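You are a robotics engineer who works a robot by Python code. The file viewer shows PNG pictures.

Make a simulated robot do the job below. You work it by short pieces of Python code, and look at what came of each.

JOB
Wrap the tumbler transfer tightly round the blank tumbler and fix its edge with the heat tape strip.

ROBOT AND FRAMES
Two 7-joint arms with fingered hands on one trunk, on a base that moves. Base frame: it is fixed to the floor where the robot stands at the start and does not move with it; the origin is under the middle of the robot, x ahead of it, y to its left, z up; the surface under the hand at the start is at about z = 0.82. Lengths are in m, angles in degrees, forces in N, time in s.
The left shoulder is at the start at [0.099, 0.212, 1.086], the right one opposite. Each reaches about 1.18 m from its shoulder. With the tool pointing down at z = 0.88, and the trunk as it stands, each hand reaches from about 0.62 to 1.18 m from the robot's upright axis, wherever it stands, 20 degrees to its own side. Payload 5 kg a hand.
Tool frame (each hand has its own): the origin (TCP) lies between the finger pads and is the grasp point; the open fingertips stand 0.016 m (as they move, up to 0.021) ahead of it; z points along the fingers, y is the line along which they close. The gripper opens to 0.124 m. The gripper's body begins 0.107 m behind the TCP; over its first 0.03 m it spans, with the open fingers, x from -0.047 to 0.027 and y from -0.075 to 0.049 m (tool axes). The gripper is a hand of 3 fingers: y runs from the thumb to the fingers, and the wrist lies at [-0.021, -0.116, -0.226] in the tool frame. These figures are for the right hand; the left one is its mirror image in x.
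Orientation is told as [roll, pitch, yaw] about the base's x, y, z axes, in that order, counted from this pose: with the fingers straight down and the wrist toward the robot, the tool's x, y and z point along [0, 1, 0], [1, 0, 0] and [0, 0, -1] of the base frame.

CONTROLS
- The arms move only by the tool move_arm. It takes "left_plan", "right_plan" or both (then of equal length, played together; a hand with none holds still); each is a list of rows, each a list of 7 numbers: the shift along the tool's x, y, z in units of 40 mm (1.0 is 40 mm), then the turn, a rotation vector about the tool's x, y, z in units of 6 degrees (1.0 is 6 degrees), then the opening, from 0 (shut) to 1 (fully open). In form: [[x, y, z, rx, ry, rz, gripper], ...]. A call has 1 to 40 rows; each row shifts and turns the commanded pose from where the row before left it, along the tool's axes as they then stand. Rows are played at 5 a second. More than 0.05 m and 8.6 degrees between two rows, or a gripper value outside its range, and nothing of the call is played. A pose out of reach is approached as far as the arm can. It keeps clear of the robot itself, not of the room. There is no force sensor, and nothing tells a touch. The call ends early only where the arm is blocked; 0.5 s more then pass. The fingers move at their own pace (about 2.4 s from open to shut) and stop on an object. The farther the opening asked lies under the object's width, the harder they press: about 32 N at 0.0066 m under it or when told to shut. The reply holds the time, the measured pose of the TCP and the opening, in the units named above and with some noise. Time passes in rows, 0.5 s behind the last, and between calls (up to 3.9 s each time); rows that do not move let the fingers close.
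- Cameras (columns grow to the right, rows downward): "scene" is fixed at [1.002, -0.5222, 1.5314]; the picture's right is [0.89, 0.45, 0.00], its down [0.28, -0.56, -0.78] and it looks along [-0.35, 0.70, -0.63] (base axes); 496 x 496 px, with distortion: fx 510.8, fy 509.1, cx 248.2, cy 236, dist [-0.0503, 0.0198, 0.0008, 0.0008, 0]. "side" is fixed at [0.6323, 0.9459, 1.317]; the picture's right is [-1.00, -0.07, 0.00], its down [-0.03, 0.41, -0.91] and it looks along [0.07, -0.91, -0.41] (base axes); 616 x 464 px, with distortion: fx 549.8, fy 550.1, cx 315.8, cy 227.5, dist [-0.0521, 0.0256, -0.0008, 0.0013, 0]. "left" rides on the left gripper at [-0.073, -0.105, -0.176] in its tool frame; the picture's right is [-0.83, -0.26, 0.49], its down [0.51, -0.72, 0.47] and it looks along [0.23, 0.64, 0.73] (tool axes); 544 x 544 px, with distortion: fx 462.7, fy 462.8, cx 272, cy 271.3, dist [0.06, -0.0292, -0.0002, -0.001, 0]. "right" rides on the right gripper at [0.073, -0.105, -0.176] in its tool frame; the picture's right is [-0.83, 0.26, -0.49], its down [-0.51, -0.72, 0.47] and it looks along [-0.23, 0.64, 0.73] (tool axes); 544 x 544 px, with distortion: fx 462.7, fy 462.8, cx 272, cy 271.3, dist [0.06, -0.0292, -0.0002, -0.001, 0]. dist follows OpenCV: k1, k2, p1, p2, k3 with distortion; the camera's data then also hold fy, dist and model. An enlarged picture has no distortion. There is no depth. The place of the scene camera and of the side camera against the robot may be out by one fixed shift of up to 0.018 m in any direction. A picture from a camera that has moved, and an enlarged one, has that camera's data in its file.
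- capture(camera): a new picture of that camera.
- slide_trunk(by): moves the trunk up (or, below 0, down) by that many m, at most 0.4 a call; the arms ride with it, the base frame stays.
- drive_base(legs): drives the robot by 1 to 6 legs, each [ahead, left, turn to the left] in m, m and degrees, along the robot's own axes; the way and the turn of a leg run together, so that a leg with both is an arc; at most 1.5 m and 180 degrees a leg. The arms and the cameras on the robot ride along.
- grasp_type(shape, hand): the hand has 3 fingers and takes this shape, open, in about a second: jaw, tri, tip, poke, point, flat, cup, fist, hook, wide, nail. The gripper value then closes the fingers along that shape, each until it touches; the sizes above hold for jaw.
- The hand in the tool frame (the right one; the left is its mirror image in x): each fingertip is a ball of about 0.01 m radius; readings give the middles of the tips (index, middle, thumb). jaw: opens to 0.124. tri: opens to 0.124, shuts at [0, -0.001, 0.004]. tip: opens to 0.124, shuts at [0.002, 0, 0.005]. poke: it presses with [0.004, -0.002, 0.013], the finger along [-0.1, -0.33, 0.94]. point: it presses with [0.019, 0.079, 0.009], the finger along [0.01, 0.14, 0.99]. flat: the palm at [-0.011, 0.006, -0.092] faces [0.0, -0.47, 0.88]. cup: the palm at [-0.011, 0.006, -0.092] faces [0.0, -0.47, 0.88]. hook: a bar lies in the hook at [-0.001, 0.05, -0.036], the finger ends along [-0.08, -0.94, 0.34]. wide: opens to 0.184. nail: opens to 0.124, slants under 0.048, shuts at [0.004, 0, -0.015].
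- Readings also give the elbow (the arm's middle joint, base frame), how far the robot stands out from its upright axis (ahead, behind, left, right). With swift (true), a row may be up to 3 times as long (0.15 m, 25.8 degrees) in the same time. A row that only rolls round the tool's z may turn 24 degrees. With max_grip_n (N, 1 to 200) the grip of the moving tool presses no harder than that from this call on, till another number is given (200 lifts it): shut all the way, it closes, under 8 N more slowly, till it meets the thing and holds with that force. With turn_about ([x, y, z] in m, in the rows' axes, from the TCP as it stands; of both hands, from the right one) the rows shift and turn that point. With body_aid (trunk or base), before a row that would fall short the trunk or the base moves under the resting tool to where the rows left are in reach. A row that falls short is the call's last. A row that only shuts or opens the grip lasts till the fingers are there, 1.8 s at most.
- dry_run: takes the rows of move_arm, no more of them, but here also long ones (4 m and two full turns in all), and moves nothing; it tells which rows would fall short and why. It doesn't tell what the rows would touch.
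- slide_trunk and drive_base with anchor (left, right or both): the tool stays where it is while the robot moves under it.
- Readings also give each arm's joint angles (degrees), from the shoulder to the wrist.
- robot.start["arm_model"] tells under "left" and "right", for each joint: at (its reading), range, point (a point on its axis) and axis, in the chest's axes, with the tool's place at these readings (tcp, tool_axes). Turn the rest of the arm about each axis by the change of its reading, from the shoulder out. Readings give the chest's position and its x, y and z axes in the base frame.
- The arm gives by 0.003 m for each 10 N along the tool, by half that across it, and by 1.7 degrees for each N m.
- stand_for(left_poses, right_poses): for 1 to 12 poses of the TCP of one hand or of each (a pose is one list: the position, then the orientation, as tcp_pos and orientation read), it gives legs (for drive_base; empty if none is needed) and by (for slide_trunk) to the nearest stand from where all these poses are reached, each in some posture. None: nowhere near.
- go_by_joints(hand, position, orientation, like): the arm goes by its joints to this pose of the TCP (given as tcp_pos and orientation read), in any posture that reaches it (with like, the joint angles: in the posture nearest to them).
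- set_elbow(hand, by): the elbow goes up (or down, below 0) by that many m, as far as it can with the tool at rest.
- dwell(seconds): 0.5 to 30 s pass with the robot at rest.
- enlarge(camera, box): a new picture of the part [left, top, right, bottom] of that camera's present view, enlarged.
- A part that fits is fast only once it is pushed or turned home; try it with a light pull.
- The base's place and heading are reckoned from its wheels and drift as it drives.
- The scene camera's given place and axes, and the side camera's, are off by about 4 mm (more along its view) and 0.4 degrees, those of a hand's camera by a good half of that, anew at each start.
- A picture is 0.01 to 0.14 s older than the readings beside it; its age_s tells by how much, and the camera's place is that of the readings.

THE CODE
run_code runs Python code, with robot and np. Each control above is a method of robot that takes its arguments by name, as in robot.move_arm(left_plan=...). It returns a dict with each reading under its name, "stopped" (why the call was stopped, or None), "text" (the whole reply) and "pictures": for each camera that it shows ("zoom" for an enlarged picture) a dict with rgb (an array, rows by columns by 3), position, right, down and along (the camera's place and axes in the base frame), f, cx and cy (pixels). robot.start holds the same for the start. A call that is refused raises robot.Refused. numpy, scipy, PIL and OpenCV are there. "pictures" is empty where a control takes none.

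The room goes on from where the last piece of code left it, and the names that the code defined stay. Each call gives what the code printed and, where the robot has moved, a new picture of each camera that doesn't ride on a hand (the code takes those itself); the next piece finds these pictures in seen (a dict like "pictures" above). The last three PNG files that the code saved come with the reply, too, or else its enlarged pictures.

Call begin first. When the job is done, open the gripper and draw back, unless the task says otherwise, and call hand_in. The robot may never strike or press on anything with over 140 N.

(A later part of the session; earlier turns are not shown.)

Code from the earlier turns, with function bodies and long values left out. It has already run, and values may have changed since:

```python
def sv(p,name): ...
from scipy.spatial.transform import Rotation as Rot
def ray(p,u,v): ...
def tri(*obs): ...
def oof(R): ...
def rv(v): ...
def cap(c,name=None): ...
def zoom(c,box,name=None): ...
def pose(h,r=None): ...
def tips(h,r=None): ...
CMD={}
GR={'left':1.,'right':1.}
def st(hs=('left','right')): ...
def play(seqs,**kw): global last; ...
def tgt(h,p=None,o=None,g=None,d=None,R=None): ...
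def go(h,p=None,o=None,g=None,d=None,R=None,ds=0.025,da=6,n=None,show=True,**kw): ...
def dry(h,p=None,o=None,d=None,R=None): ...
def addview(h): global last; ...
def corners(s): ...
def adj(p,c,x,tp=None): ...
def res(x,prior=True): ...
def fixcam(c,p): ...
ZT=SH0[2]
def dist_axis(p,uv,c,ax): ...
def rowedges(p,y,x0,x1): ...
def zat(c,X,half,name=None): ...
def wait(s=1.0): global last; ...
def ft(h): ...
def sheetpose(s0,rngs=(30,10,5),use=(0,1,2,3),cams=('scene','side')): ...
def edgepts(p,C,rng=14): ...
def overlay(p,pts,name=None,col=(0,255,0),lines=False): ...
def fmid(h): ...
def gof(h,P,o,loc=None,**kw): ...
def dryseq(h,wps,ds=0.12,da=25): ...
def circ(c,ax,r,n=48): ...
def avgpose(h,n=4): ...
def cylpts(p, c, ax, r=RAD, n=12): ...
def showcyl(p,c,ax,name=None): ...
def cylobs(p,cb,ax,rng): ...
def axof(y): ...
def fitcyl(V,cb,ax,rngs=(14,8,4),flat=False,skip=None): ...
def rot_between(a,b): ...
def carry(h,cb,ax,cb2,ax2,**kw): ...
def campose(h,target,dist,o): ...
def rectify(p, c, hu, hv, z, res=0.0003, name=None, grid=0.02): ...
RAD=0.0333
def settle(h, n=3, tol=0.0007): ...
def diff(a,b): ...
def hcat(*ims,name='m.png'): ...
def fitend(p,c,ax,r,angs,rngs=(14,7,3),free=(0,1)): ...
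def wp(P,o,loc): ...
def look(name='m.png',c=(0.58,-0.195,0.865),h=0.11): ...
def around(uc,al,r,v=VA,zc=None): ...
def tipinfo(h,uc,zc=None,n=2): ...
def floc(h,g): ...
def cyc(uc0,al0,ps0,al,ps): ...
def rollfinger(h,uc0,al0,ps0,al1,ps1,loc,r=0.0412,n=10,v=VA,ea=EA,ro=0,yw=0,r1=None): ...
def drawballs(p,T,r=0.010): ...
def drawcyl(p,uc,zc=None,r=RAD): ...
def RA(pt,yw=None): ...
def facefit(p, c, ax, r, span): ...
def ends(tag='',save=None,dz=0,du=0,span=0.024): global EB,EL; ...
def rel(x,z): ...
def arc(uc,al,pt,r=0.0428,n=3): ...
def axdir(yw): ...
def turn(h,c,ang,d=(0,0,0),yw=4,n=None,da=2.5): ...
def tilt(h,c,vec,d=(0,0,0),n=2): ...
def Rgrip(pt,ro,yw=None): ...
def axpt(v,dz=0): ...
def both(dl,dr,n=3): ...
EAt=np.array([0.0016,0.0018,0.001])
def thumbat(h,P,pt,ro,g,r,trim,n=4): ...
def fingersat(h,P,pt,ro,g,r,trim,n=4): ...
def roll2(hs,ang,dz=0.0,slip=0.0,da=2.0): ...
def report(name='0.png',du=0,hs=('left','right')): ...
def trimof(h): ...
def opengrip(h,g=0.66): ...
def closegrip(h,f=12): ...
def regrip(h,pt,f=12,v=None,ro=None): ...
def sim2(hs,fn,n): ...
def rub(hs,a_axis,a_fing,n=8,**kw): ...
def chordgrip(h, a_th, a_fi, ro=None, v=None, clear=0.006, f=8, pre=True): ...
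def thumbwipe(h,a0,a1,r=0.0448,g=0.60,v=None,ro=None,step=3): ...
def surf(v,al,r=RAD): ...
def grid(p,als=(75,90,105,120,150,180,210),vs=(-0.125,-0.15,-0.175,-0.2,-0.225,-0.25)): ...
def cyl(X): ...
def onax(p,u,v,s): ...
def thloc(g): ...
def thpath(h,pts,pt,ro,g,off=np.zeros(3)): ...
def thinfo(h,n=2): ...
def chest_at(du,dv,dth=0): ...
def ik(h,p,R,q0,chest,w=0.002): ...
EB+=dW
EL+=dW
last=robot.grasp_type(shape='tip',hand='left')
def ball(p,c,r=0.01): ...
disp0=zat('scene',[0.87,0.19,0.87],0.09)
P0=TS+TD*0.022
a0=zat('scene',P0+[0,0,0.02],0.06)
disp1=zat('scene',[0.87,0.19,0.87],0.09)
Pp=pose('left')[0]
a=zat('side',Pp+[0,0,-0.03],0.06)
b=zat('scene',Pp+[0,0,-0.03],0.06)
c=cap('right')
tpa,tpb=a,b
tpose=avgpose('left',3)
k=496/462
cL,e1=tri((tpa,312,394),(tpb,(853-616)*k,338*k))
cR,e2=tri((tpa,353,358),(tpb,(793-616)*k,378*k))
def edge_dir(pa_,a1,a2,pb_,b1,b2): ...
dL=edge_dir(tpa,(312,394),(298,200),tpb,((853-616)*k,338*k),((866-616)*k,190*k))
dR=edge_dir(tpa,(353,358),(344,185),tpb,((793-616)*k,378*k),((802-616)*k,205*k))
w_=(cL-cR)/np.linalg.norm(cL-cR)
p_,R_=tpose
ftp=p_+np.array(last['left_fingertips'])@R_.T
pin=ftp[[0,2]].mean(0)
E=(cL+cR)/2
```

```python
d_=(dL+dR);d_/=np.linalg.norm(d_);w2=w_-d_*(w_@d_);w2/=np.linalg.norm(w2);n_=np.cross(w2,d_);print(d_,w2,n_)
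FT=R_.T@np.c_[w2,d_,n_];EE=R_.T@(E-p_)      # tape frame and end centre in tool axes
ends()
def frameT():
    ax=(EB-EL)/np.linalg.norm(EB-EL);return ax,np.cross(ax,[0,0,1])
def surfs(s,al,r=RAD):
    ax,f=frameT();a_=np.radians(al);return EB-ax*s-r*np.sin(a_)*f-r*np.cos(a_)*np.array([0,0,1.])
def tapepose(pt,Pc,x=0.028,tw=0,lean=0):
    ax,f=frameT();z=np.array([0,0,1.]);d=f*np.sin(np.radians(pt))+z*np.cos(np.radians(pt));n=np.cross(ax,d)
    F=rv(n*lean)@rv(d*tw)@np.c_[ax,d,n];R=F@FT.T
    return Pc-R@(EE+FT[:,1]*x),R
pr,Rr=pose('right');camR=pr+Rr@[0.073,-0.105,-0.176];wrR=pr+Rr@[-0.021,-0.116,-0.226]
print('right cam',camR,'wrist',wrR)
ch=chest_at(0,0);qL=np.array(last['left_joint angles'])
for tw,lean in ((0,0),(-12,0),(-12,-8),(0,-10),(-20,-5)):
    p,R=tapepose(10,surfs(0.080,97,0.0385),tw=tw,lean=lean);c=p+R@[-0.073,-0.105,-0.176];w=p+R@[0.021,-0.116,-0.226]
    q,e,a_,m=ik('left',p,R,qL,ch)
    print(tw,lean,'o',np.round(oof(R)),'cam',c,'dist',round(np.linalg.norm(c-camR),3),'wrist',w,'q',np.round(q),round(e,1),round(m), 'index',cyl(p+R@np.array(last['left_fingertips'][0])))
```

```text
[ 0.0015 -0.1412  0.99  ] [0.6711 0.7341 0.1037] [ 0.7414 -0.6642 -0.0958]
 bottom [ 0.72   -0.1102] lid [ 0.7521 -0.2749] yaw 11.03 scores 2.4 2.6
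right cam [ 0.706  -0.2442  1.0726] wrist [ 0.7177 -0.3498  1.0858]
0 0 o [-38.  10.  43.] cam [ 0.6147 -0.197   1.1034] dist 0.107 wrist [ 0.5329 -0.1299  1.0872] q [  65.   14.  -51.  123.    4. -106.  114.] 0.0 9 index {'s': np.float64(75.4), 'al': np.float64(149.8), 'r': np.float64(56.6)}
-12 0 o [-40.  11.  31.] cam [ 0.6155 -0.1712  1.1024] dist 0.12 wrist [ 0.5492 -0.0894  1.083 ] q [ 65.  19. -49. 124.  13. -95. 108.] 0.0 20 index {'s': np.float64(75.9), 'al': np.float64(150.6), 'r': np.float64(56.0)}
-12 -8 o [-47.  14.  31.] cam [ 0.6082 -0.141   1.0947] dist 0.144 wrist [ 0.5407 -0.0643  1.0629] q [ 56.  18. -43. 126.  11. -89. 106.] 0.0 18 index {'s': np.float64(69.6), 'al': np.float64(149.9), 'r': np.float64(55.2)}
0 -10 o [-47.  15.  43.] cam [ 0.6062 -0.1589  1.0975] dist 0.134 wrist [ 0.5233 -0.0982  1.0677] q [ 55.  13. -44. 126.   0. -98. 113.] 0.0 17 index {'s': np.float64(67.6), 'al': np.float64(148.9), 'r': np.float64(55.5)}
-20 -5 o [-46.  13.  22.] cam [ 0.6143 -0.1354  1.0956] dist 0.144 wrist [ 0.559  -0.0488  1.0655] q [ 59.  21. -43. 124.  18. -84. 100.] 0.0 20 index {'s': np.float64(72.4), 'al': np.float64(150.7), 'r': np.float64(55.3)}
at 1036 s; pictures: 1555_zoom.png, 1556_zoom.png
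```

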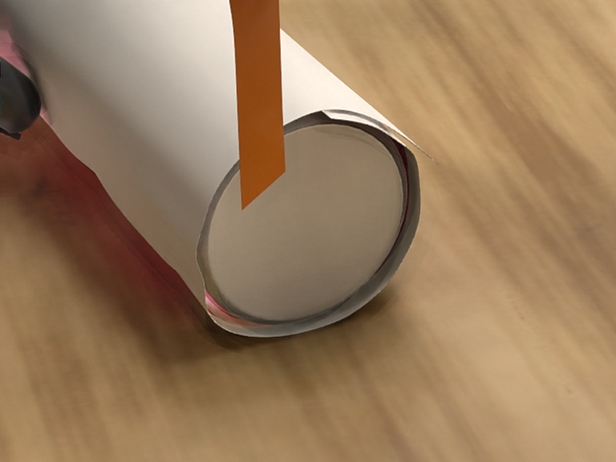

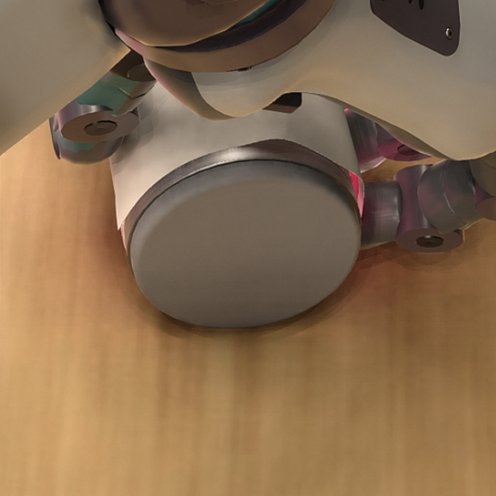

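```python
p,R=tapepose(10,surfs(0.080,97,0.0385)+np.array([-0.045,0.03,0.05]),tw=-8,lean=-2)
go('left',p=p+EAt,R=R,ds=0.012,da=4);wait(0.5)
ends(save='1.png');T=thinfo('right',2);print(T[:,2]-ZT);st(['right']);ft('right')
a1=zat('side',EB+[0.012,0,-0.008],0.048);b=zat('scene',EL+[0.005,0.008,-0.004],0.055);hcat(a1,b,name='0.png')
```

```text
left p [ 0.6563 -0.1524  0.9515] o [-40.9  11.4  34.6] gap 0.0 err mm [-2.3 -0.2 -2.9] deg [ 0.3 -0.1 -0.3] q [66.3, 22.3, -49.3, 133.4, 14.7, -104.1, 114.2]
 bottom [ 0.7196 -0.1102] lid [ 0.7521 -0.2753] yaw 11.14 scores 2.9 2.7
right [('I', {'s': 119.9, 'al': 281.9, 'r': 44.8}), ('M', {'s': 142.8, 'al': 294.6, 'r': 44.0}), ('T', {'s': 129.0, 'al': 109.0, 'r': 41.6})]
[0.0241 0.015  0.0468]
right p [ 0.7482 -0.237   0.8593] o [22.4 17.5 10.4] gap 0.0628 err mm [-1.9 -0.1 -0.1] deg [ 0.3 -0.  -0.1] q [81.8, 49.7, -56.0, 105.1, -108.9, 71.6, -134.2]
right jaw 0.0628 [[0.0094, 0.0423, 0.0048], [-0.0155, 0.0417, 0.0051], [-0.0012, -0.0437, 0.004]]
at 1043 s; pictures: scene, side, 1.png, 0.png
```

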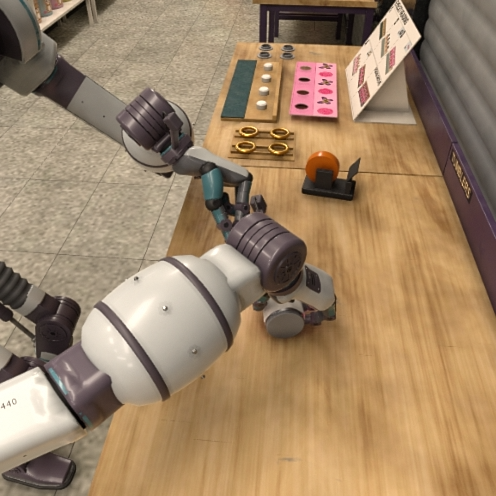

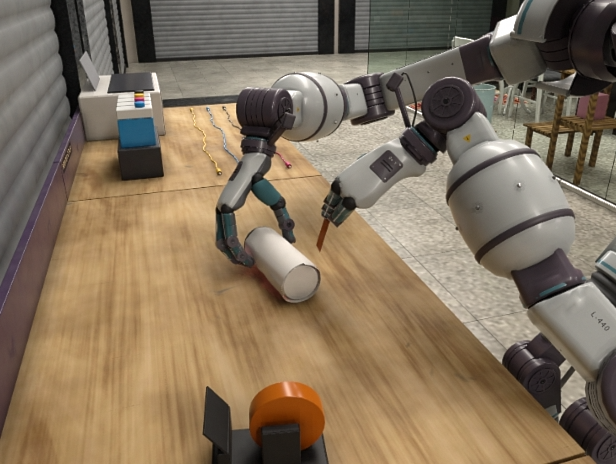

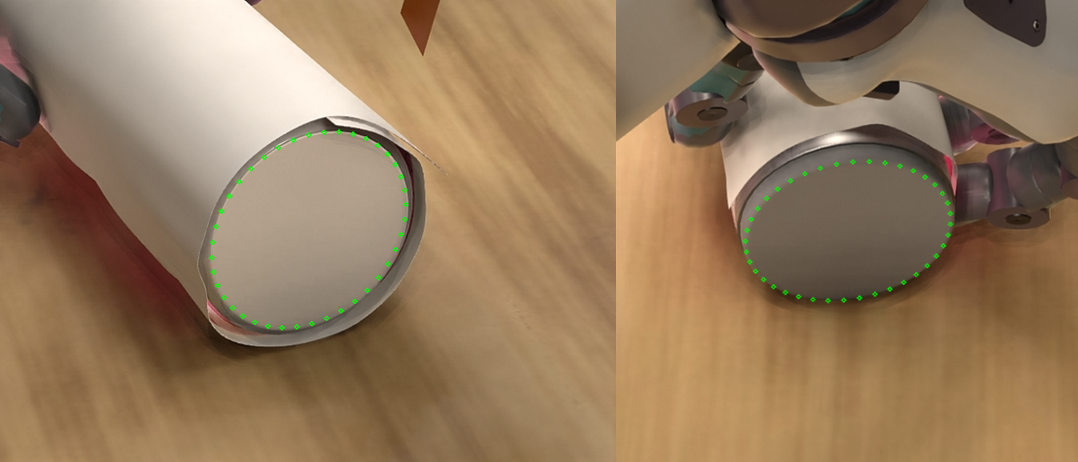

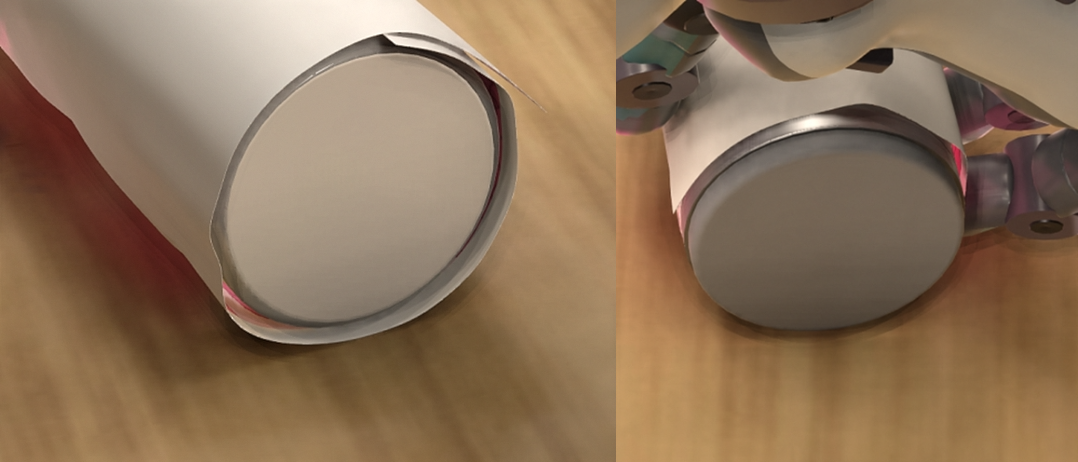

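```python
go('right',g=0.47,max_grip_n=19,show=False)
print('left corner',[cyl(onax(a1,544,110,s)) for s in (-0.005,-0.002)])
ax,f=frameT()
p,R=tapepose(10,surfs(0.076,98,0.0385)-f*0.03+[0,0,0.012],tw=-8,lean=-2);go('left',p=p+np.array([0.002,0.0005,0.002]),R=R,ds=0.008,show=False,max_grip_n=8)
p,R=tapepose(10,surfs(0.076,98,0.0385)-f*0.014+[0,0,0.002],tw=-8,lean=-2);go('left',p=p+np.array([0.002,0.0005,0.002]),R=R,ds=0.004)
def tapepts(pz=None):
    p,R=pz or pose('left');return [p+R@(EE+FT[:,1]*x+FT[:,0]*y) for x in (0,0.028,0.055) for y in (-0.0118,0.0118)]
a=zat('side',surfs(0.076,100,0.045),0.045);l=zoom('left',[244,244,544,544]);r=zoom('right',[0,260,280,540])
hcat(overlay(a,tapepts()),name='0.png');hcat(overlay(l,tapepts()),overlay(r,tapepts()),name='1.png')
```

```text
left corner [{'s': np.float64(-5.0), 'al': np.float64(103.4), 'r': np.float64(41.8)}, {'s': np.float64(-2.0), 'al': np.float64(100.4), 'r': np.float64(43.1)}]
left p [ 0.6864 -0.1806  0.9057] o [-41.   11.6  34.6] gap 0.0 err mm [-2.9  1.7 -2.4] deg [ 0.1 -0.  -0.4] q [64.8, 20.4, -52.1, 126.2, 10.8, -97.4, 114.2]
at 1051 s; pictures: scene, side, 0.png, 1.png
```

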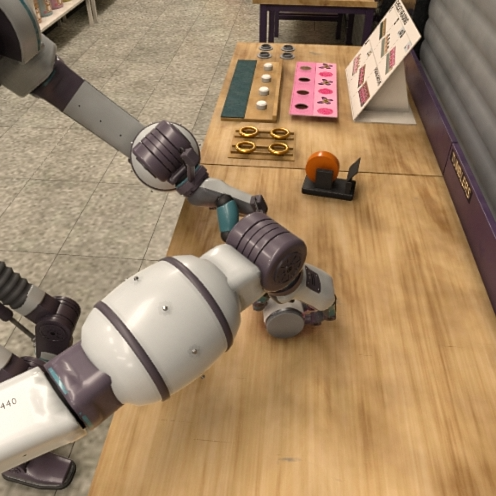

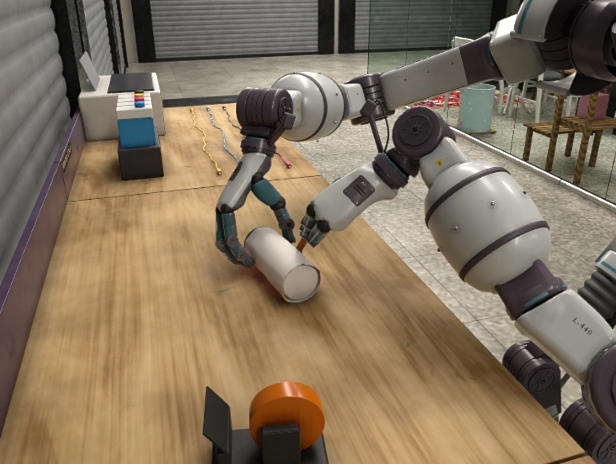

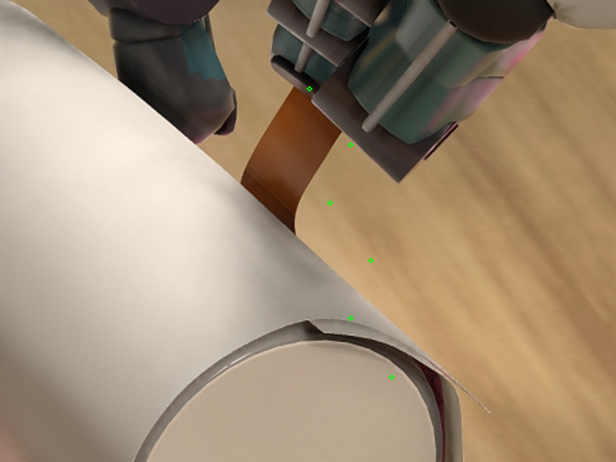

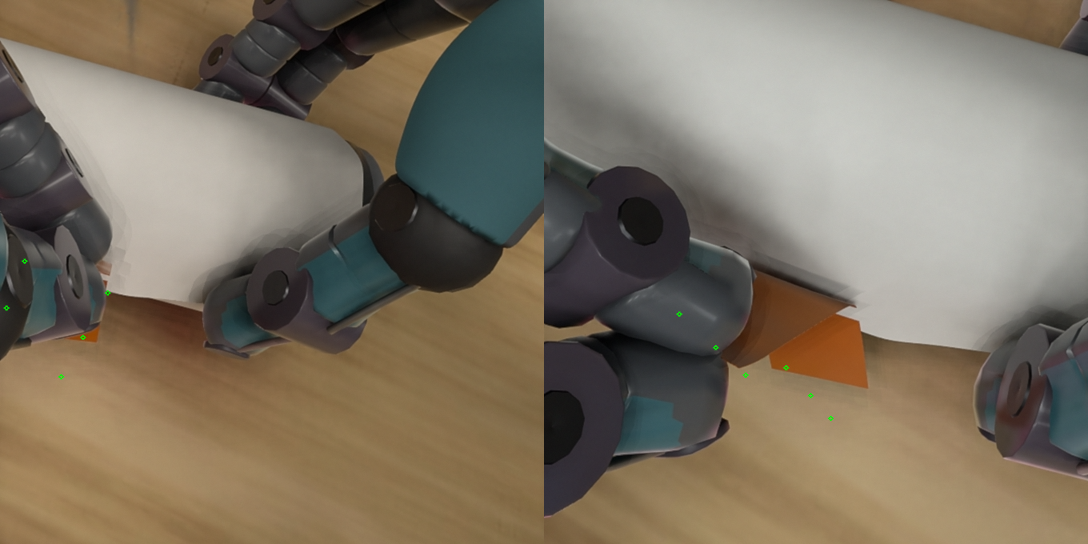

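```python
l2=zoom('left',[250,370,350,470]);r2=zoom('right',[70,375,200,505]);s2=zat('side',surfs(0.085,115,0.045),0.025)
hcat(l2,r2,name='0.png');sv(s2,'1.png');print(l2['rgb'].shape,r2['rgb'].shape);ft('left')
X,e=tri((l,97,342),(r,867-544,387));print('end right corner',X,cyl(X),e,'height',X[2]-ZT)
```

```text
(544, 544, 3) (544, 544, 3)
left tip 0.0 [[-0.0051, 0.0015, 0.0038], [0.0127, -0.0034, -0.0718], [0.0039, -0.011, 0.0037]]
end right corner [ 0.6889 -0.2115  0.8464] {'s': np.float64(93.5), 'al': np.float64(80.2), 'r': np.float64(50.5)} [0.0002, 0.0002] height 0.02475472505616716
at 1056 s; pictures: 0.png, 1.png
```

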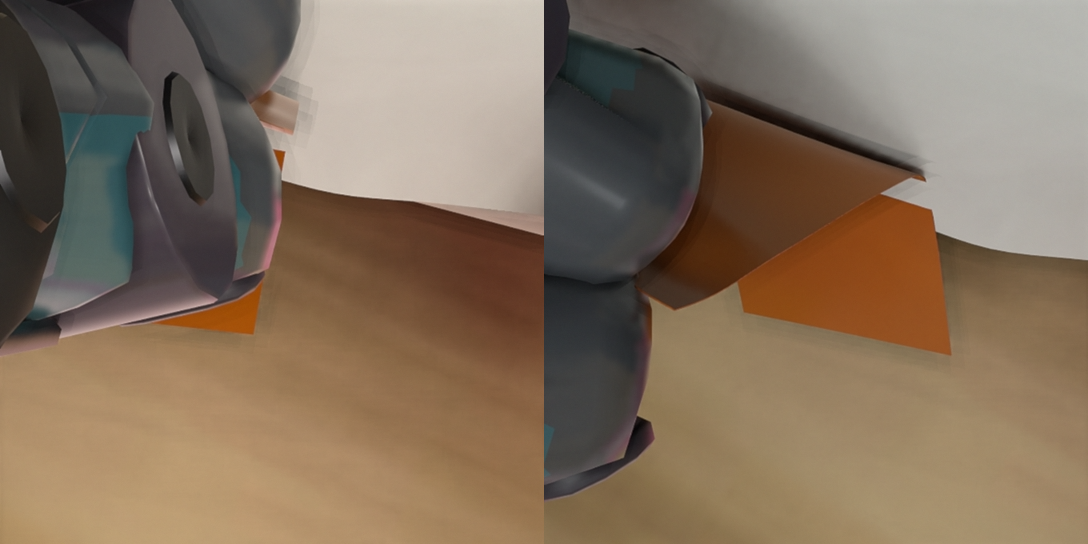

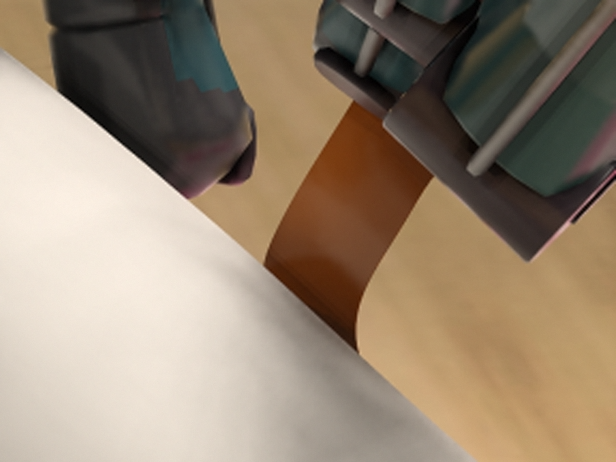

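```python
pts={}
for nm,(a_,b_) in dict(entry=((293,133),(925,180)),emerge=((284,151),(932,210)),edge=((282,181),(936,232)),end=((253,333),(950,353))).items():
    X,e=tri((l2,*a_),(r2,b_[0]-544,b_[1]));pts[nm]=X;print(nm,X,{k:float(v) for k,v in cyl(X).items()},e)
print('overhang',np.linalg.norm(pts['end']-pts['edge']),'edge-entry',np.linalg.norm(pts['entry']-pts['edge']))
T=tips('left');pin=T[[0,2]].mean(0);print('pinch',cyl(pin),'to entry',np.linalg.norm(pin-(pts['entry']+ax*0.0118)))
o_,r_=ray(r2,745-544,312);Xl=min((o_+r_*t for t in np.arange(0.15,0.3,0.0002)),key=lambda X:abs(X[2]-pts['end'][2]));print('end left',cyl(Xl),np.linalg.norm(Xl-pts['end']))
```

```text
entry [ 0.702  -0.2046  0.8674] {'s': 89.2, 'al': 109.2, 'r': 37.6} [0.0006, 0.0006]
emerge [ 0.7004 -0.2055  0.8646] {'s': 89.8, 'al': 104.5, 'r': 38.5} [0.0004, 0.0004]
edge [ 0.6987 -0.2066  0.8619] {'s': 90.5, 'al': 100.0, 'r': 39.8} [0.0002, 0.0002]
end [ 0.6887 -0.2116  0.8461] {'s': 93.5, 'al': 79.9, 'r': 50.6} [0.0004, 0.0004]
overhang 0.01929557065355198 edge-entry 0.006718946860835696
pinch {'s': np.float64(67.3), 'al': np.float64(134.8), 'r': np.float64(70.0)} to entry 0.040809524228134504
end left {'s': np.float64(71.5), 'al': np.float64(80.5), 'r': np.float64(53.1)} 0.022195555989285454
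at 1056 s; pictures: none, as the robot has not moved
```

```python
def tview(name='0.png',c=None):
    s_=zat('side',surfs(0.08,130,0.05) if c is None else c,0.04);r_=zoom('right',[0,280,240,520]);hcat(s_,r_,name=name);return s_,r_
p,R=CMD['left']
go('left',d=-R[:,1]*0.003+[0,0,0.002],g=0.06,n=4,show=False);wait(0.5);ft('left');T=thinfo('left',1)
tview()
```

```text
left tip 0.0071 [[-0.0036, 0.0137, 0.0067], [0.0131, -0.0051, -0.0572], [-0.0009, -0.0153, 0.0032]]
left [('I', {'s': 67.3, 'al': 143.7, 'r': 60.6}), ('M', {'s': 21.7, 'al': 142.7, 'r': 111.9}), ('T', {'s': 74.7, 'al': 131.2, 'r': 84.4})]
at 1063 s; pictures: scene, side, 0.png
```

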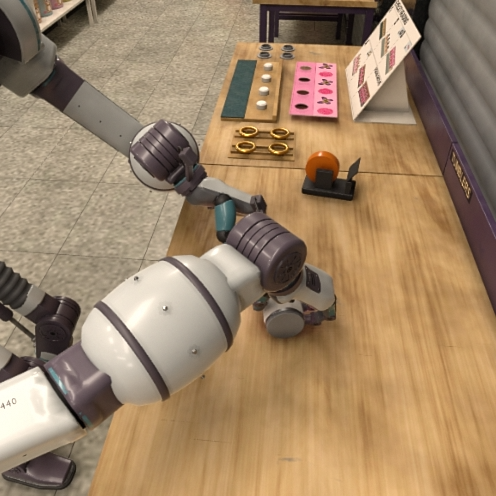

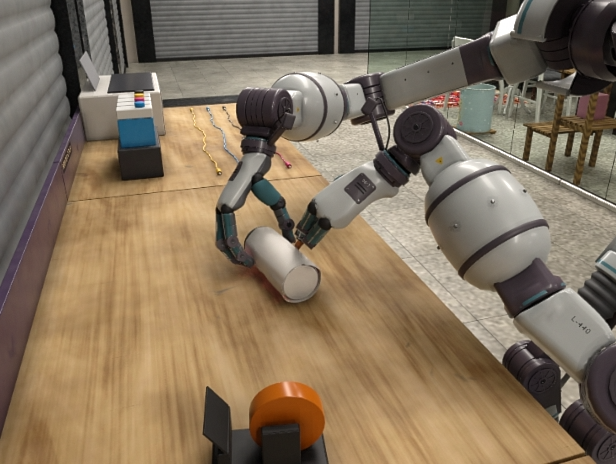

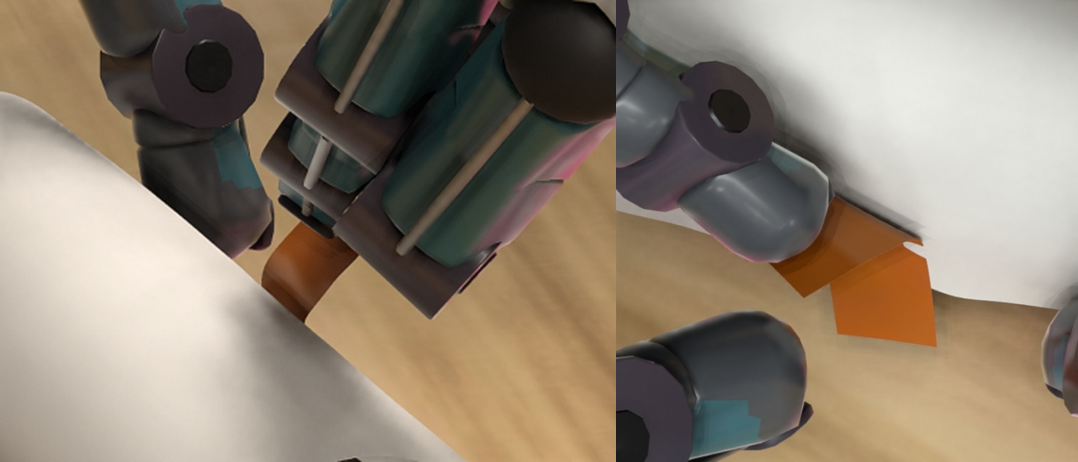

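```python
ends();YT=11;ax,f=frameT()
qL=np.array(last['left_joint angles']);ch=chest_at(0,0)
ILOC=lambda g:np.array([-0.0025,0.0100+0.060*g,0.005])
for pt in (-15,-30,-45):
  for ro in (-35,-25):
    R=Rgrip(pt,ro);p=surfs(0.076,150,0.052)-R@ILOC(0.15);q,e,a_,m=ik('left',p,R,qL,ch)
    print(pt,ro,np.round(q),round(e,1),round(m),'cam',p+R@[-0.073,-0.105,-0.176],'wrist',p+R@[0.021,-0.116,-0.226],'thumb',{k:float(v) for k,v in cyl(p+R@thloc(0.15)).items()})
```

```text
bottom [ 0.7196 -0.1094] lid [ 0.7525 -0.2749] yaw 11.24 scores 2.9 2.7
-15 -35 [ 69.  30. -63. 127.   1. -77.  96.] 0.0 17 cam [ 0.5346 -0.176   1.0502] wrist [ 0.5073 -0.0736  1.0348] thumb {'s': 72.9, 'al': 118.8, 'r': 72.3}
-15 -25 [ 74.  26. -67. 126.   3. -89.  92.] 0.0 18 cam [ 0.5397 -0.2091  1.0551] wrist [ 0.5076 -0.107   1.0577] thumb {'s': 72.9, 'al': 119.1, 'r': 72.6}
-30 -35 [ 67.  31. -70. 127. -19. -72.  98.] 0.0 17 cam [ 0.5021 -0.1823  1.0014] wrist [ 0.4789 -0.0791  0.9847] thumb {'s': 72.9, 'al': 113.2, 'r': 64.7}
-30 -25 [ 71.  27. -72. 127. -17. -84.  92.] 0.0 17 cam [ 0.506  -0.2156  1.0059] wrist [ 0.4736 -0.1136  1.0052] thumb {'s': 73.0, 'al': 113.5, 'r': 65.1}
-45 -35 [ 66.  32. -76. 124. -39. -68. 103.] 0.0 20 cam [ 0.4831 -0.186   0.9458] wrist [ 0.4643 -0.082   0.9288] thumb {'s': 73.0, 'al': 108.2, 'r': 56.0}
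-45 -25 [ 69.  28. -78. 124. -37. -80.  95.] 0.0 20 cam [ 0.4859 -0.2195  0.9494] wrist [ 0.4541 -0.1174  0.9456] thumb {'s': 73.0, 'al': 108.4, 'r': 56.5}
at 1064 s; pictures: 1582_zoom.png, 1583_zoom.png
```

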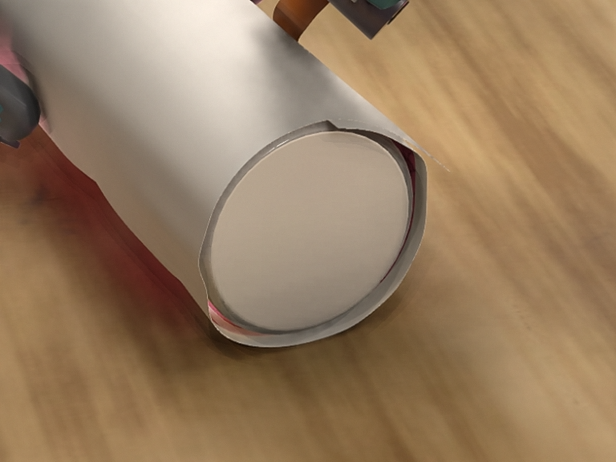

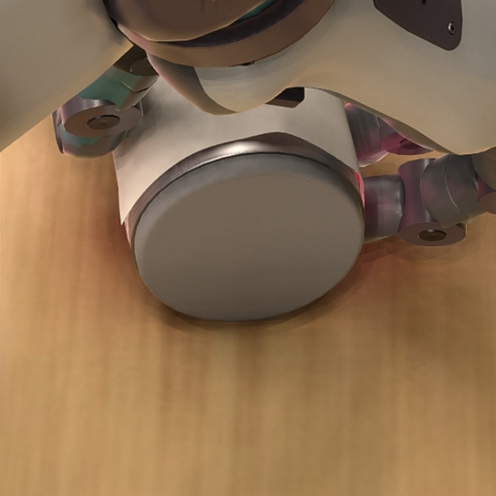

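```python
tr=np.array([0.002,0,0.0022])
p,R=CMD['left'];I0=p+R@ILOC(0.06);R1=Rgrip(-40,-32);I1=surfs(0.076,158,0.055)+tr
from scipy.spatial.transform import Slerp
sl=Slerp([0,1],Rot.from_matrix([R,R1]));seq=[]
for t in np.linspace(0,1,17)[1:]:
    Rt=sl(t).as_matrix();g=0.06;seq.append((I0+(I1-I0)*t+np.array([0,0,0.003])*np.sin(np.pi*t)-Rt@ILOC(g),Rt,g))
play({'left':seq[:8]});wait(0.5);T=thinfo('left',1);tview('0.png')
play({'left':seq[8:]});wait(0.5);T=thinfo('left',1);tview('1.png');ft('left')
```

```text
left [('I', {'s': 71.3, 'al': 152.7, 'r': 60.0}), ('M', {'s': 25.5, 'al': 142.2, 'r': 109.0}), ('T', {'s': 73.6, 'al': 130.0, 'r': 73.3})]
left [('I', {'s': 76.4, 'al': 156.7, 'r': 54.8}), ('M', {'s': 28.0, 'al': 138.4, 'r': 97.5}), ('T', {'s': 72.2, 'al': 126.3, 'r': 55.7})]
left tip 0.0071 [[-0.0036, 0.0137, 0.0067], [0.0131, -0.0051, -0.0572], [-0.0009, -0.0153, 0.0032]]
at 1070 s; pictures: scene, side, 0.png, 1.png
```

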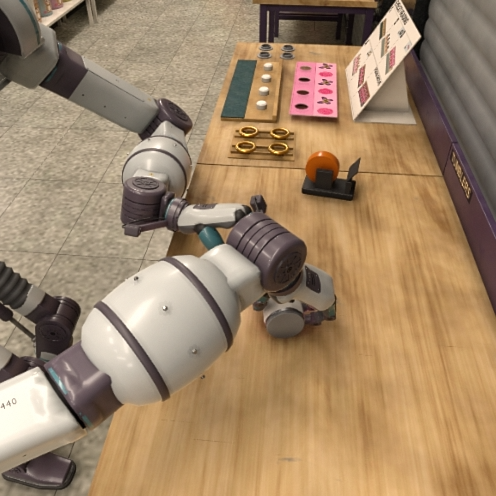

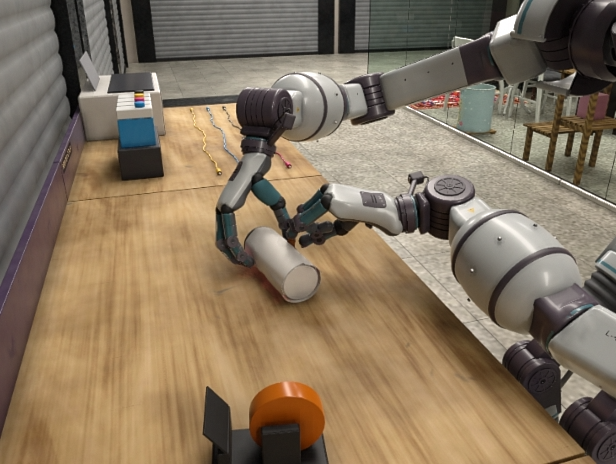

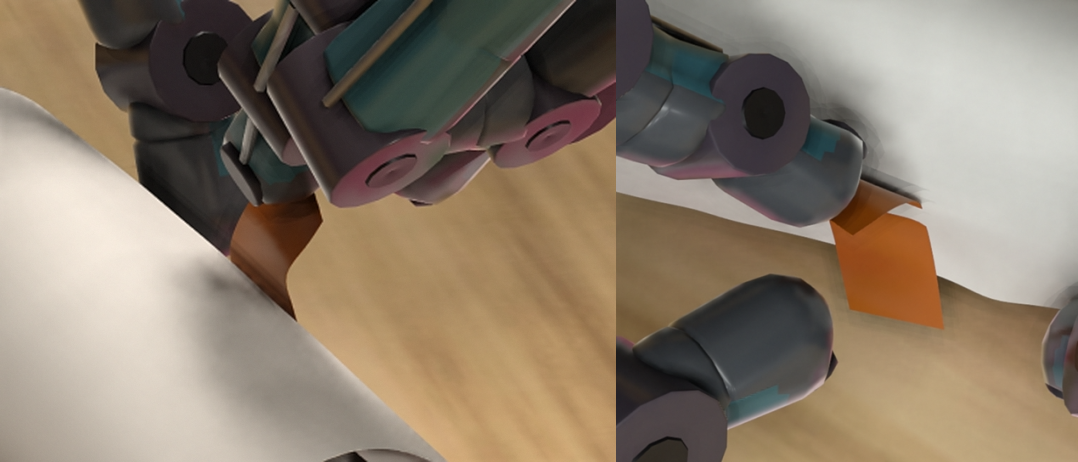

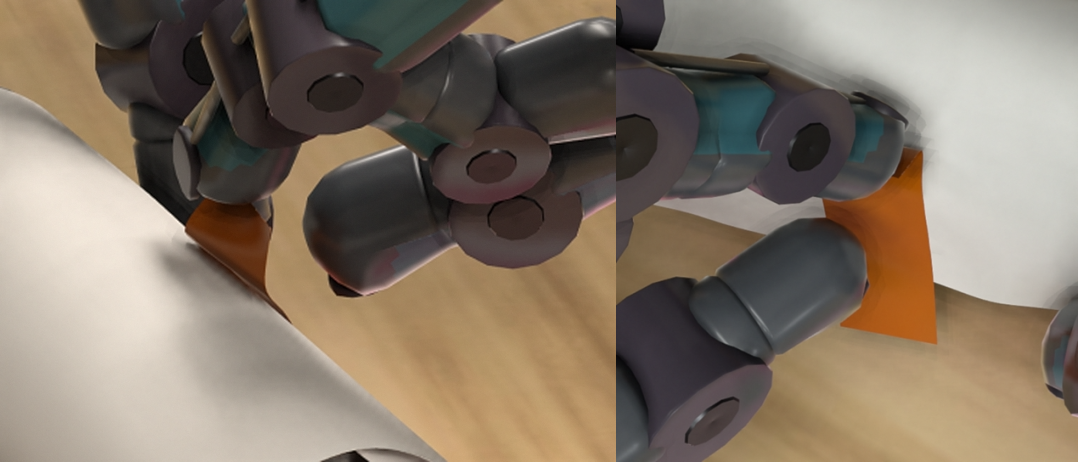

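```python
def thgo(s,al,r,pt,ro=-32,g=None,n=4,off=(0,0,0)):
    g=GR['left'] if g is None else g
    return gof('left',surfs(s,al,r)+tr+np.array(off),Rgrip(pt,ro),thloc(g)+[-0.0005,-0.0005,0],g=g,n=n,show=False)
thgo(0.076,121,0.051,-43,g=0.12,n=4);wait(0.5);T=thinfo('left',1);ft('left');tview('0.png')
thgo(0.078,117,0.0445,-46,g=0.17,n=5);wait(0.5);T=thinfo('left',1);ft('left');tview('1.png');ends()
```

```text
left [('I', {'s': 78.5, 'al': 160.2, 'r': 54.2}), ('M', {'s': 31.0, 'al': 136.7, 'r': 95.0}), ('T', {'s': 74.9, 'al': 121.7, 'r': 52.5})]
left tip 0.0139 [[-0.0032, 0.0169, 0.0062], [0.0131, -0.0051, -0.0572], [-0.0005, -0.0183, 0.0037]]
left [('I', {'s': 78.8, 'al': 168.7, 'r': 50.4}), ('M', {'s': 33.2, 'al': 136.3, 'r': 87.8}), ('T', {'s': 76.1, 'al': 116.6, 'r': 44.2})]
left tip 0.02 [[-0.0014, 0.0207, 0.0057], [0.0125, -0.0046, -0.0577], [0.0004, -0.0213, 0.0037]]
 bottom [ 0.7192 -0.1106] lid [ 0.7525 -0.2749] yaw 11.46 scores 2.9 2.7
at 1078 s; pictures: scene, side, 0.png, 1.png
```

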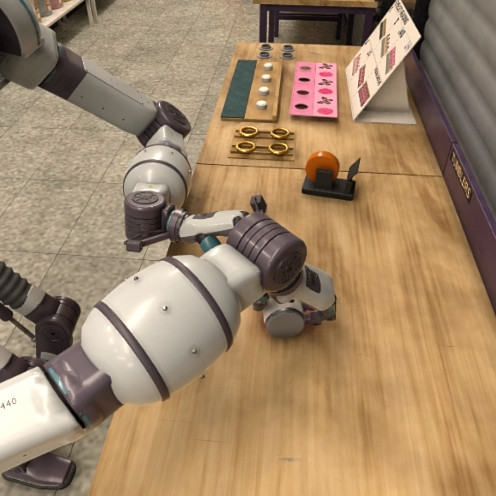

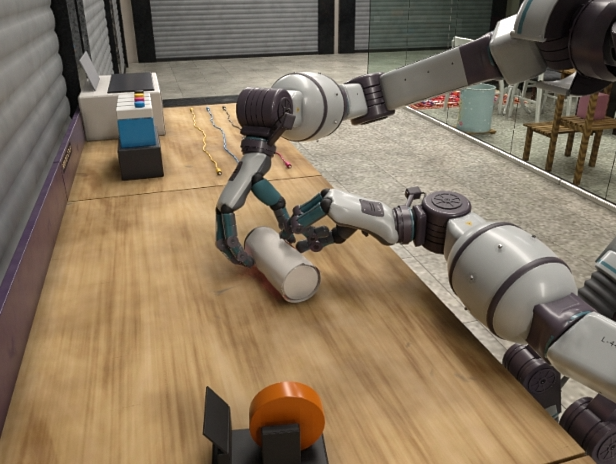

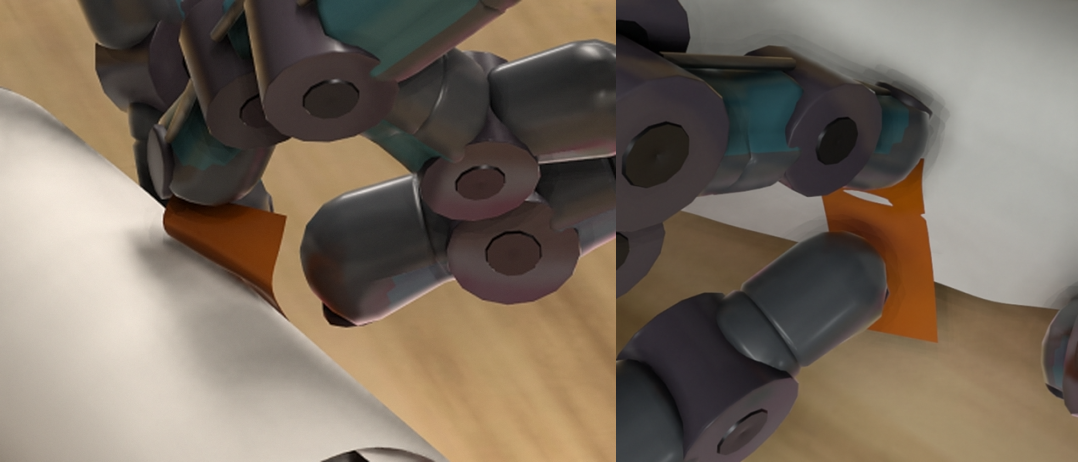

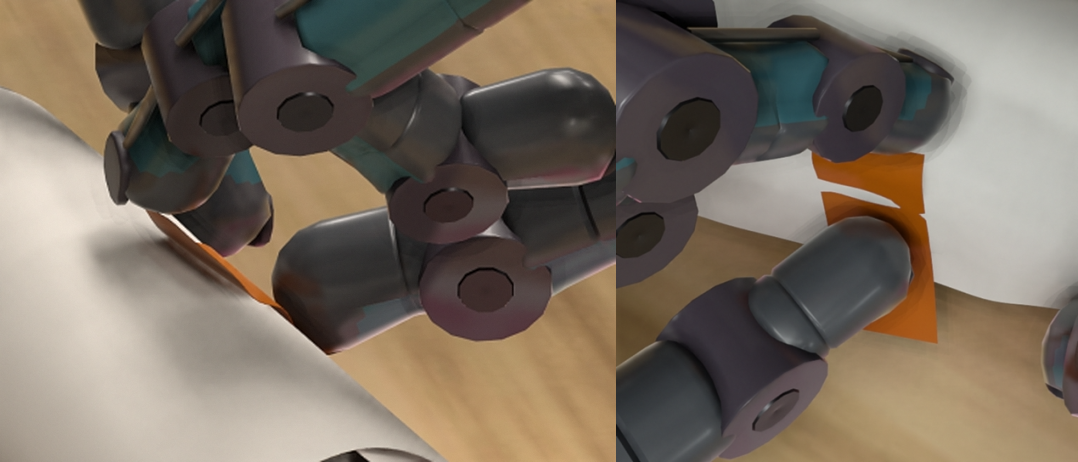

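```python
thgo(0.078,117,0.0455,-44,g=0.30,n=5);thgo(0.078,117,0.0455,-40,g=0.42,n=4);wait(0.5);T=thinfo('left',1);ft('left');s0,r0=tview('0.png')
thgo(0.079,114,0.0415,-40,n=5);wait(0.5);T=thinfo('left',1);ft('left');s1,r1=tview('1.png');ends(save='2.png')
```

```text
left [('I', {'s': 79.1, 'al': 193.6, 'r': 67.2}), ('M', {'s': 34.7, 'al': 149.5, 'r': 88.0}), ('T', {'s': 77.0, 'al': 116.3, 'r': 46.0})]
left tip 0.0502 [[0.0003, 0.0354, 0.0055], [0.0125, -0.0046, -0.0577], [0.0002, -0.0372, 0.0029]]
left [('I', {'s': 79.8, 'al': 195.8, 'r': 64.6}), ('M', {'s': 35.4, 'al': 149.5, 'r': 84.5}), ('T', {'s': 77.8, 'al': 113.6, 'r': 43.1})]
left tip 0.0504 [[0.0003, 0.0354, 0.0055], [0.0125, -0.0046, -0.0577], [0.0002, -0.0372, 0.0029]]
 bottom [ 0.7204 -0.1094] lid [ 0.7529 -0.2741] yaw 11.16 scores 3.0 2.7
at 1089 s; pictures: scene, side, 0.png, 1.png, 2.png
```

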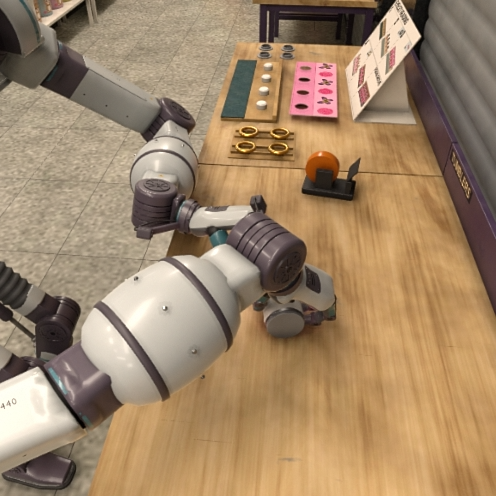

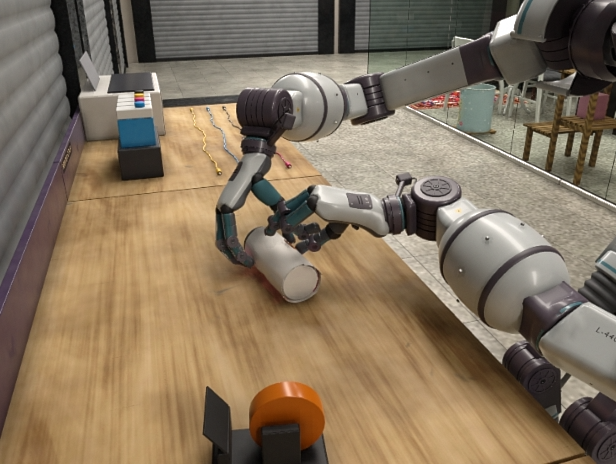

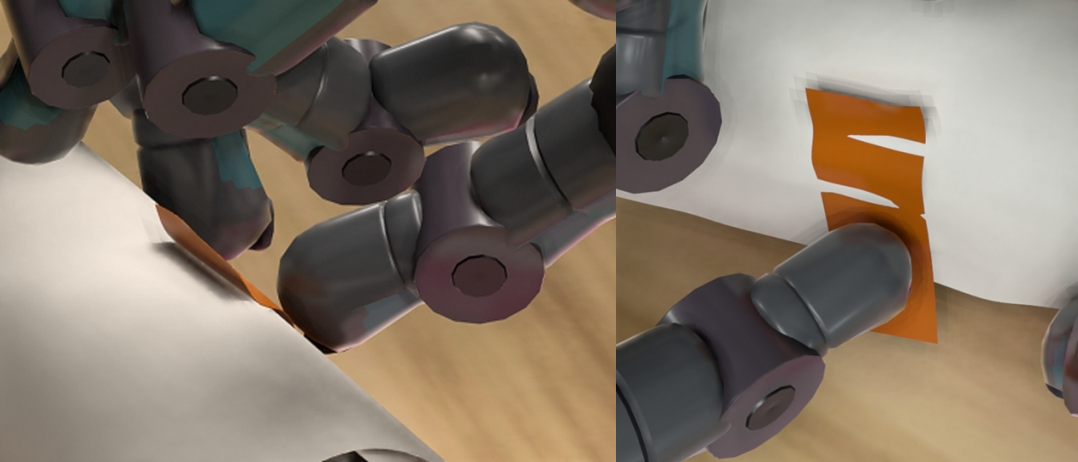

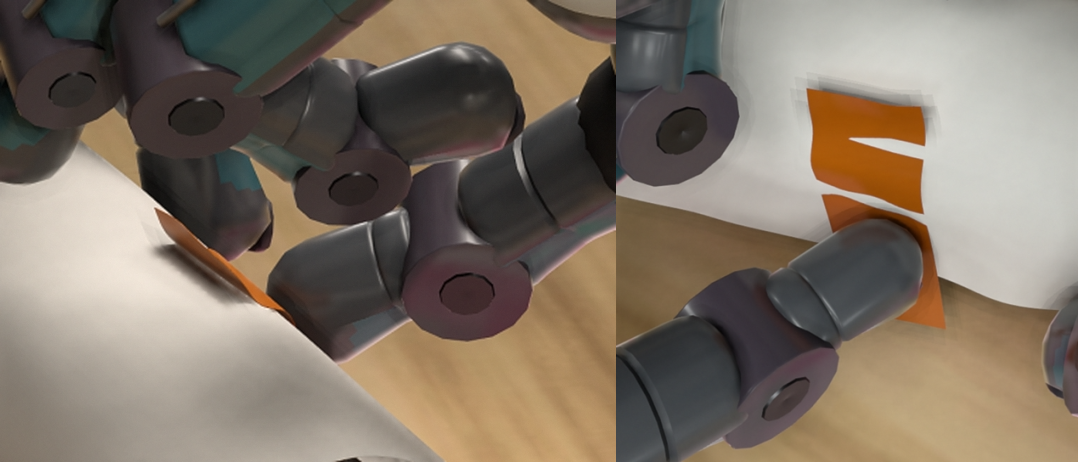

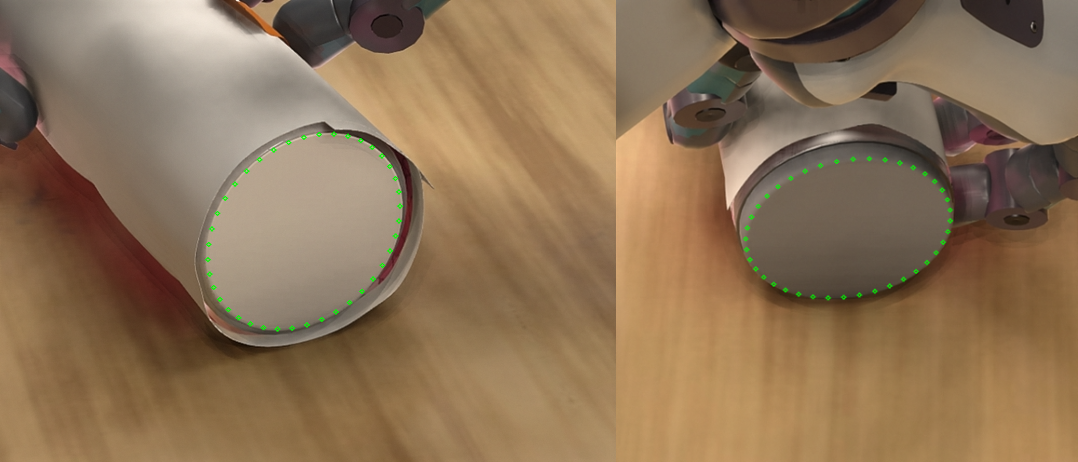

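```python
thgo(0.078,118,0.056,-40,n=4)
thgo(0.060,135,0.105,-25,n=7)
last=robot.grasp_type(shape='jaw',hand='left');GR['left']=1.0
go('left',g=0.72,show=False);wait(0.5);ft('left')
s_=zat('side',surfs(0.08,130,0.04),0.04);r_=zoom('right',[0,280,240,520]);hcat(s_,r_,name='0.png')
a1=zat('side',EB+[0.012,0,-0.008],0.048);b=zat('scene',EL+[0.005,0.008,-0.004],0.055);hcat(a1,b,name='1.png');ends();T=thinfo('right',1)
```

```text
left jaw 0.0879 [[-0.0079, 0.0546, 0.0054], [0.016, 0.0536, 0.0036], [0.0001, -0.0558, 0.0043]]
 bottom [ 0.7196 -0.1102] lid [ 0.7529 -0.2745] yaw 11.46 scores 3.1 2.8
right [('I', {'s': 119.1, 'al': 280.0, 'r': 44.2}), ('M', {'s': 142.0, 'al': 292.9, 'r': 43.1}), ('T', {'s': 127.9, 'al': 110.6, 'r': 42.4})]
at 1095 s; pictures: scene, side, 0.png, 1.png
```

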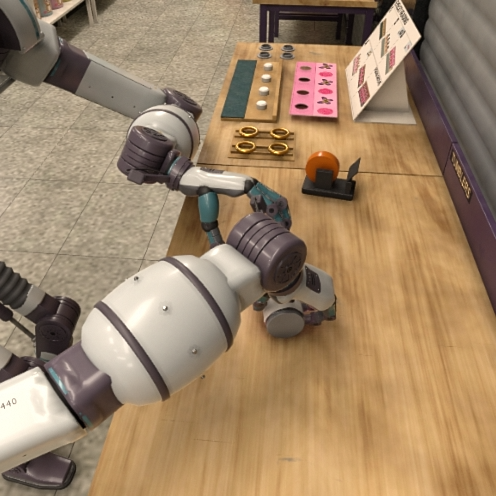

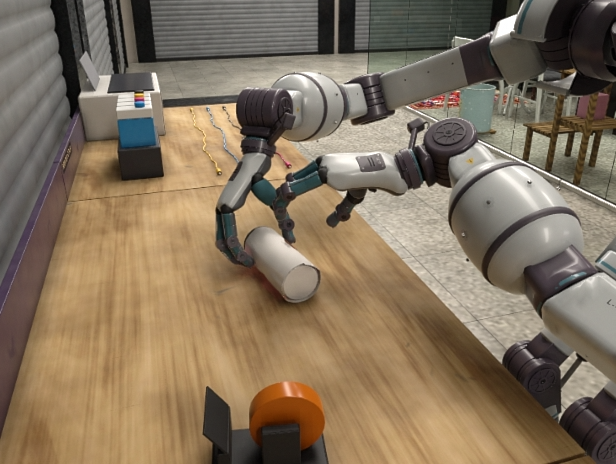

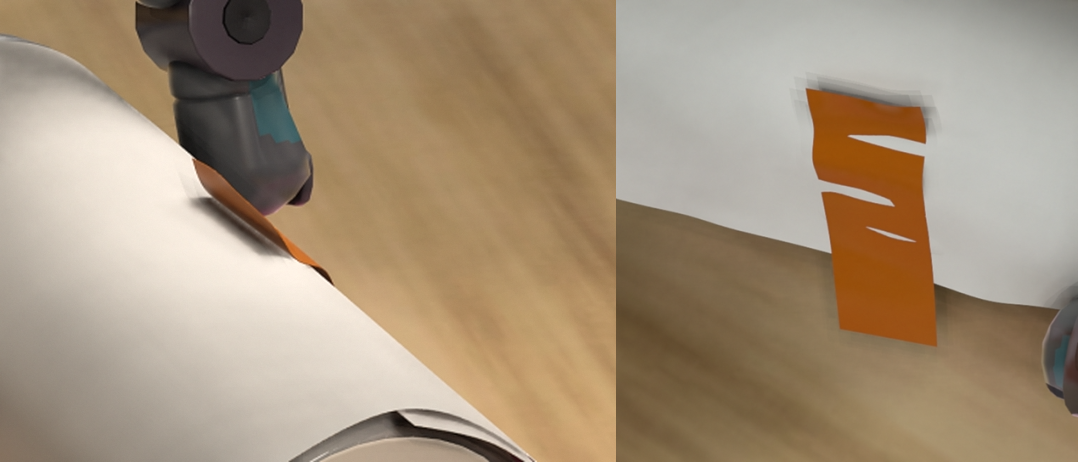

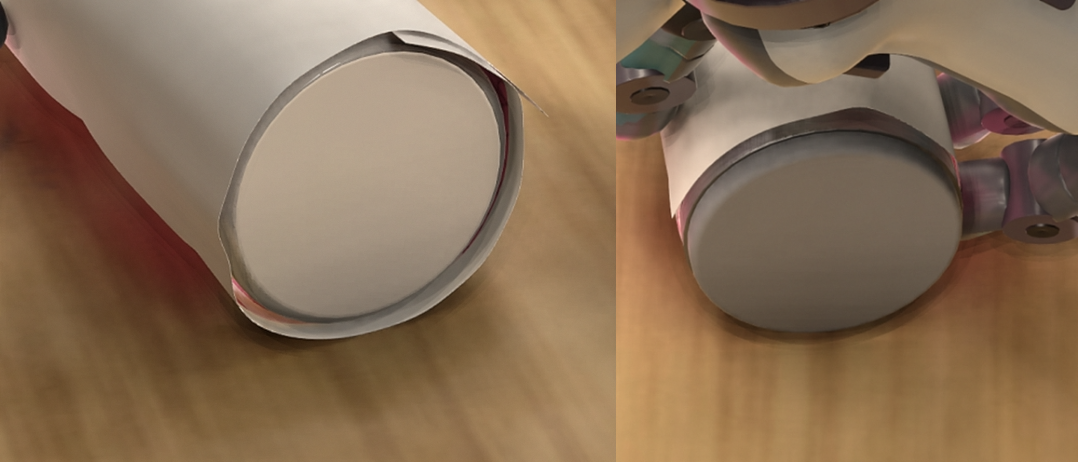

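```python
thgo(0.072,143,0.092,-3,ro=-30,n=7)
thgo(0.078,116,0.056,0,ro=-30,n=8);wait(0.5);T=thinfo('left',1);st(['left'])
thgo(0.079,112,0.0425,0,ro=-30,n=6);wait(0.5);T=thinfo('left',1);tview('0.png')
def thseq(s,pts,ro=-30):
    g=GR['left'];seq=[]
    for al,r,pt in pts:
        R=Rgrip(pt,ro);seq.append((surfs(s,al,r)+tr-R@(thloc(g)+[-0.0005,-0.0005,0]),R,g))
    play({'left':seq})
thseq(0.079,[(al,0.0420,(al-112)*0.5) for al in np.linspace(112,100,6)[1:]]);wait(0.5);T=thinfo('left',1);tview('1.png');ends(save='2.png')
```

```text
left [('I', {'s': 86.8, 'al': 245.8, 'r': 64.0}), ('M', {'s': 65.2, 'al': 254.5, 'r': 59.7}), ('T', {'s': 77.7, 'al': 115.8, 'r': 56.3})]
left p [ 0.7387 -0.1847  0.8819] o [-29.9  -0.1  11. ] gap 0.0879 err mm [-3.  -0.8 -2.6] deg [ 0.1 -0.1  0. ] q [77.8, 27.9, -62.3, 117.0, 23.2, -79.5, 93.5]
left [('I', {'s': 86.7, 'al': 254.7, 'r': 71.9}), ('M', {'s': 65.1, 'al': 262.8, 'r': 69.1}), ('T', {'s': 78.3, 'al': 111.7, 'r': 44.6})]
left [('I', {'s': 87.2, 'al': 253.2, 'r': 69.6}), ('M', {'s': 65.6, 'al': 261.8, 'r': 67.6}), ('T', {'s': 79.4, 'al': 97.3, 'r': 43.1})]
 bottom [ 0.72   -0.1098] lid [ 0.7529 -0.2741] yaw 11.32 scores 3.0 2.8
at 1105 s; pictures: scene, side, 0.png, 1.png, 2.png
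```

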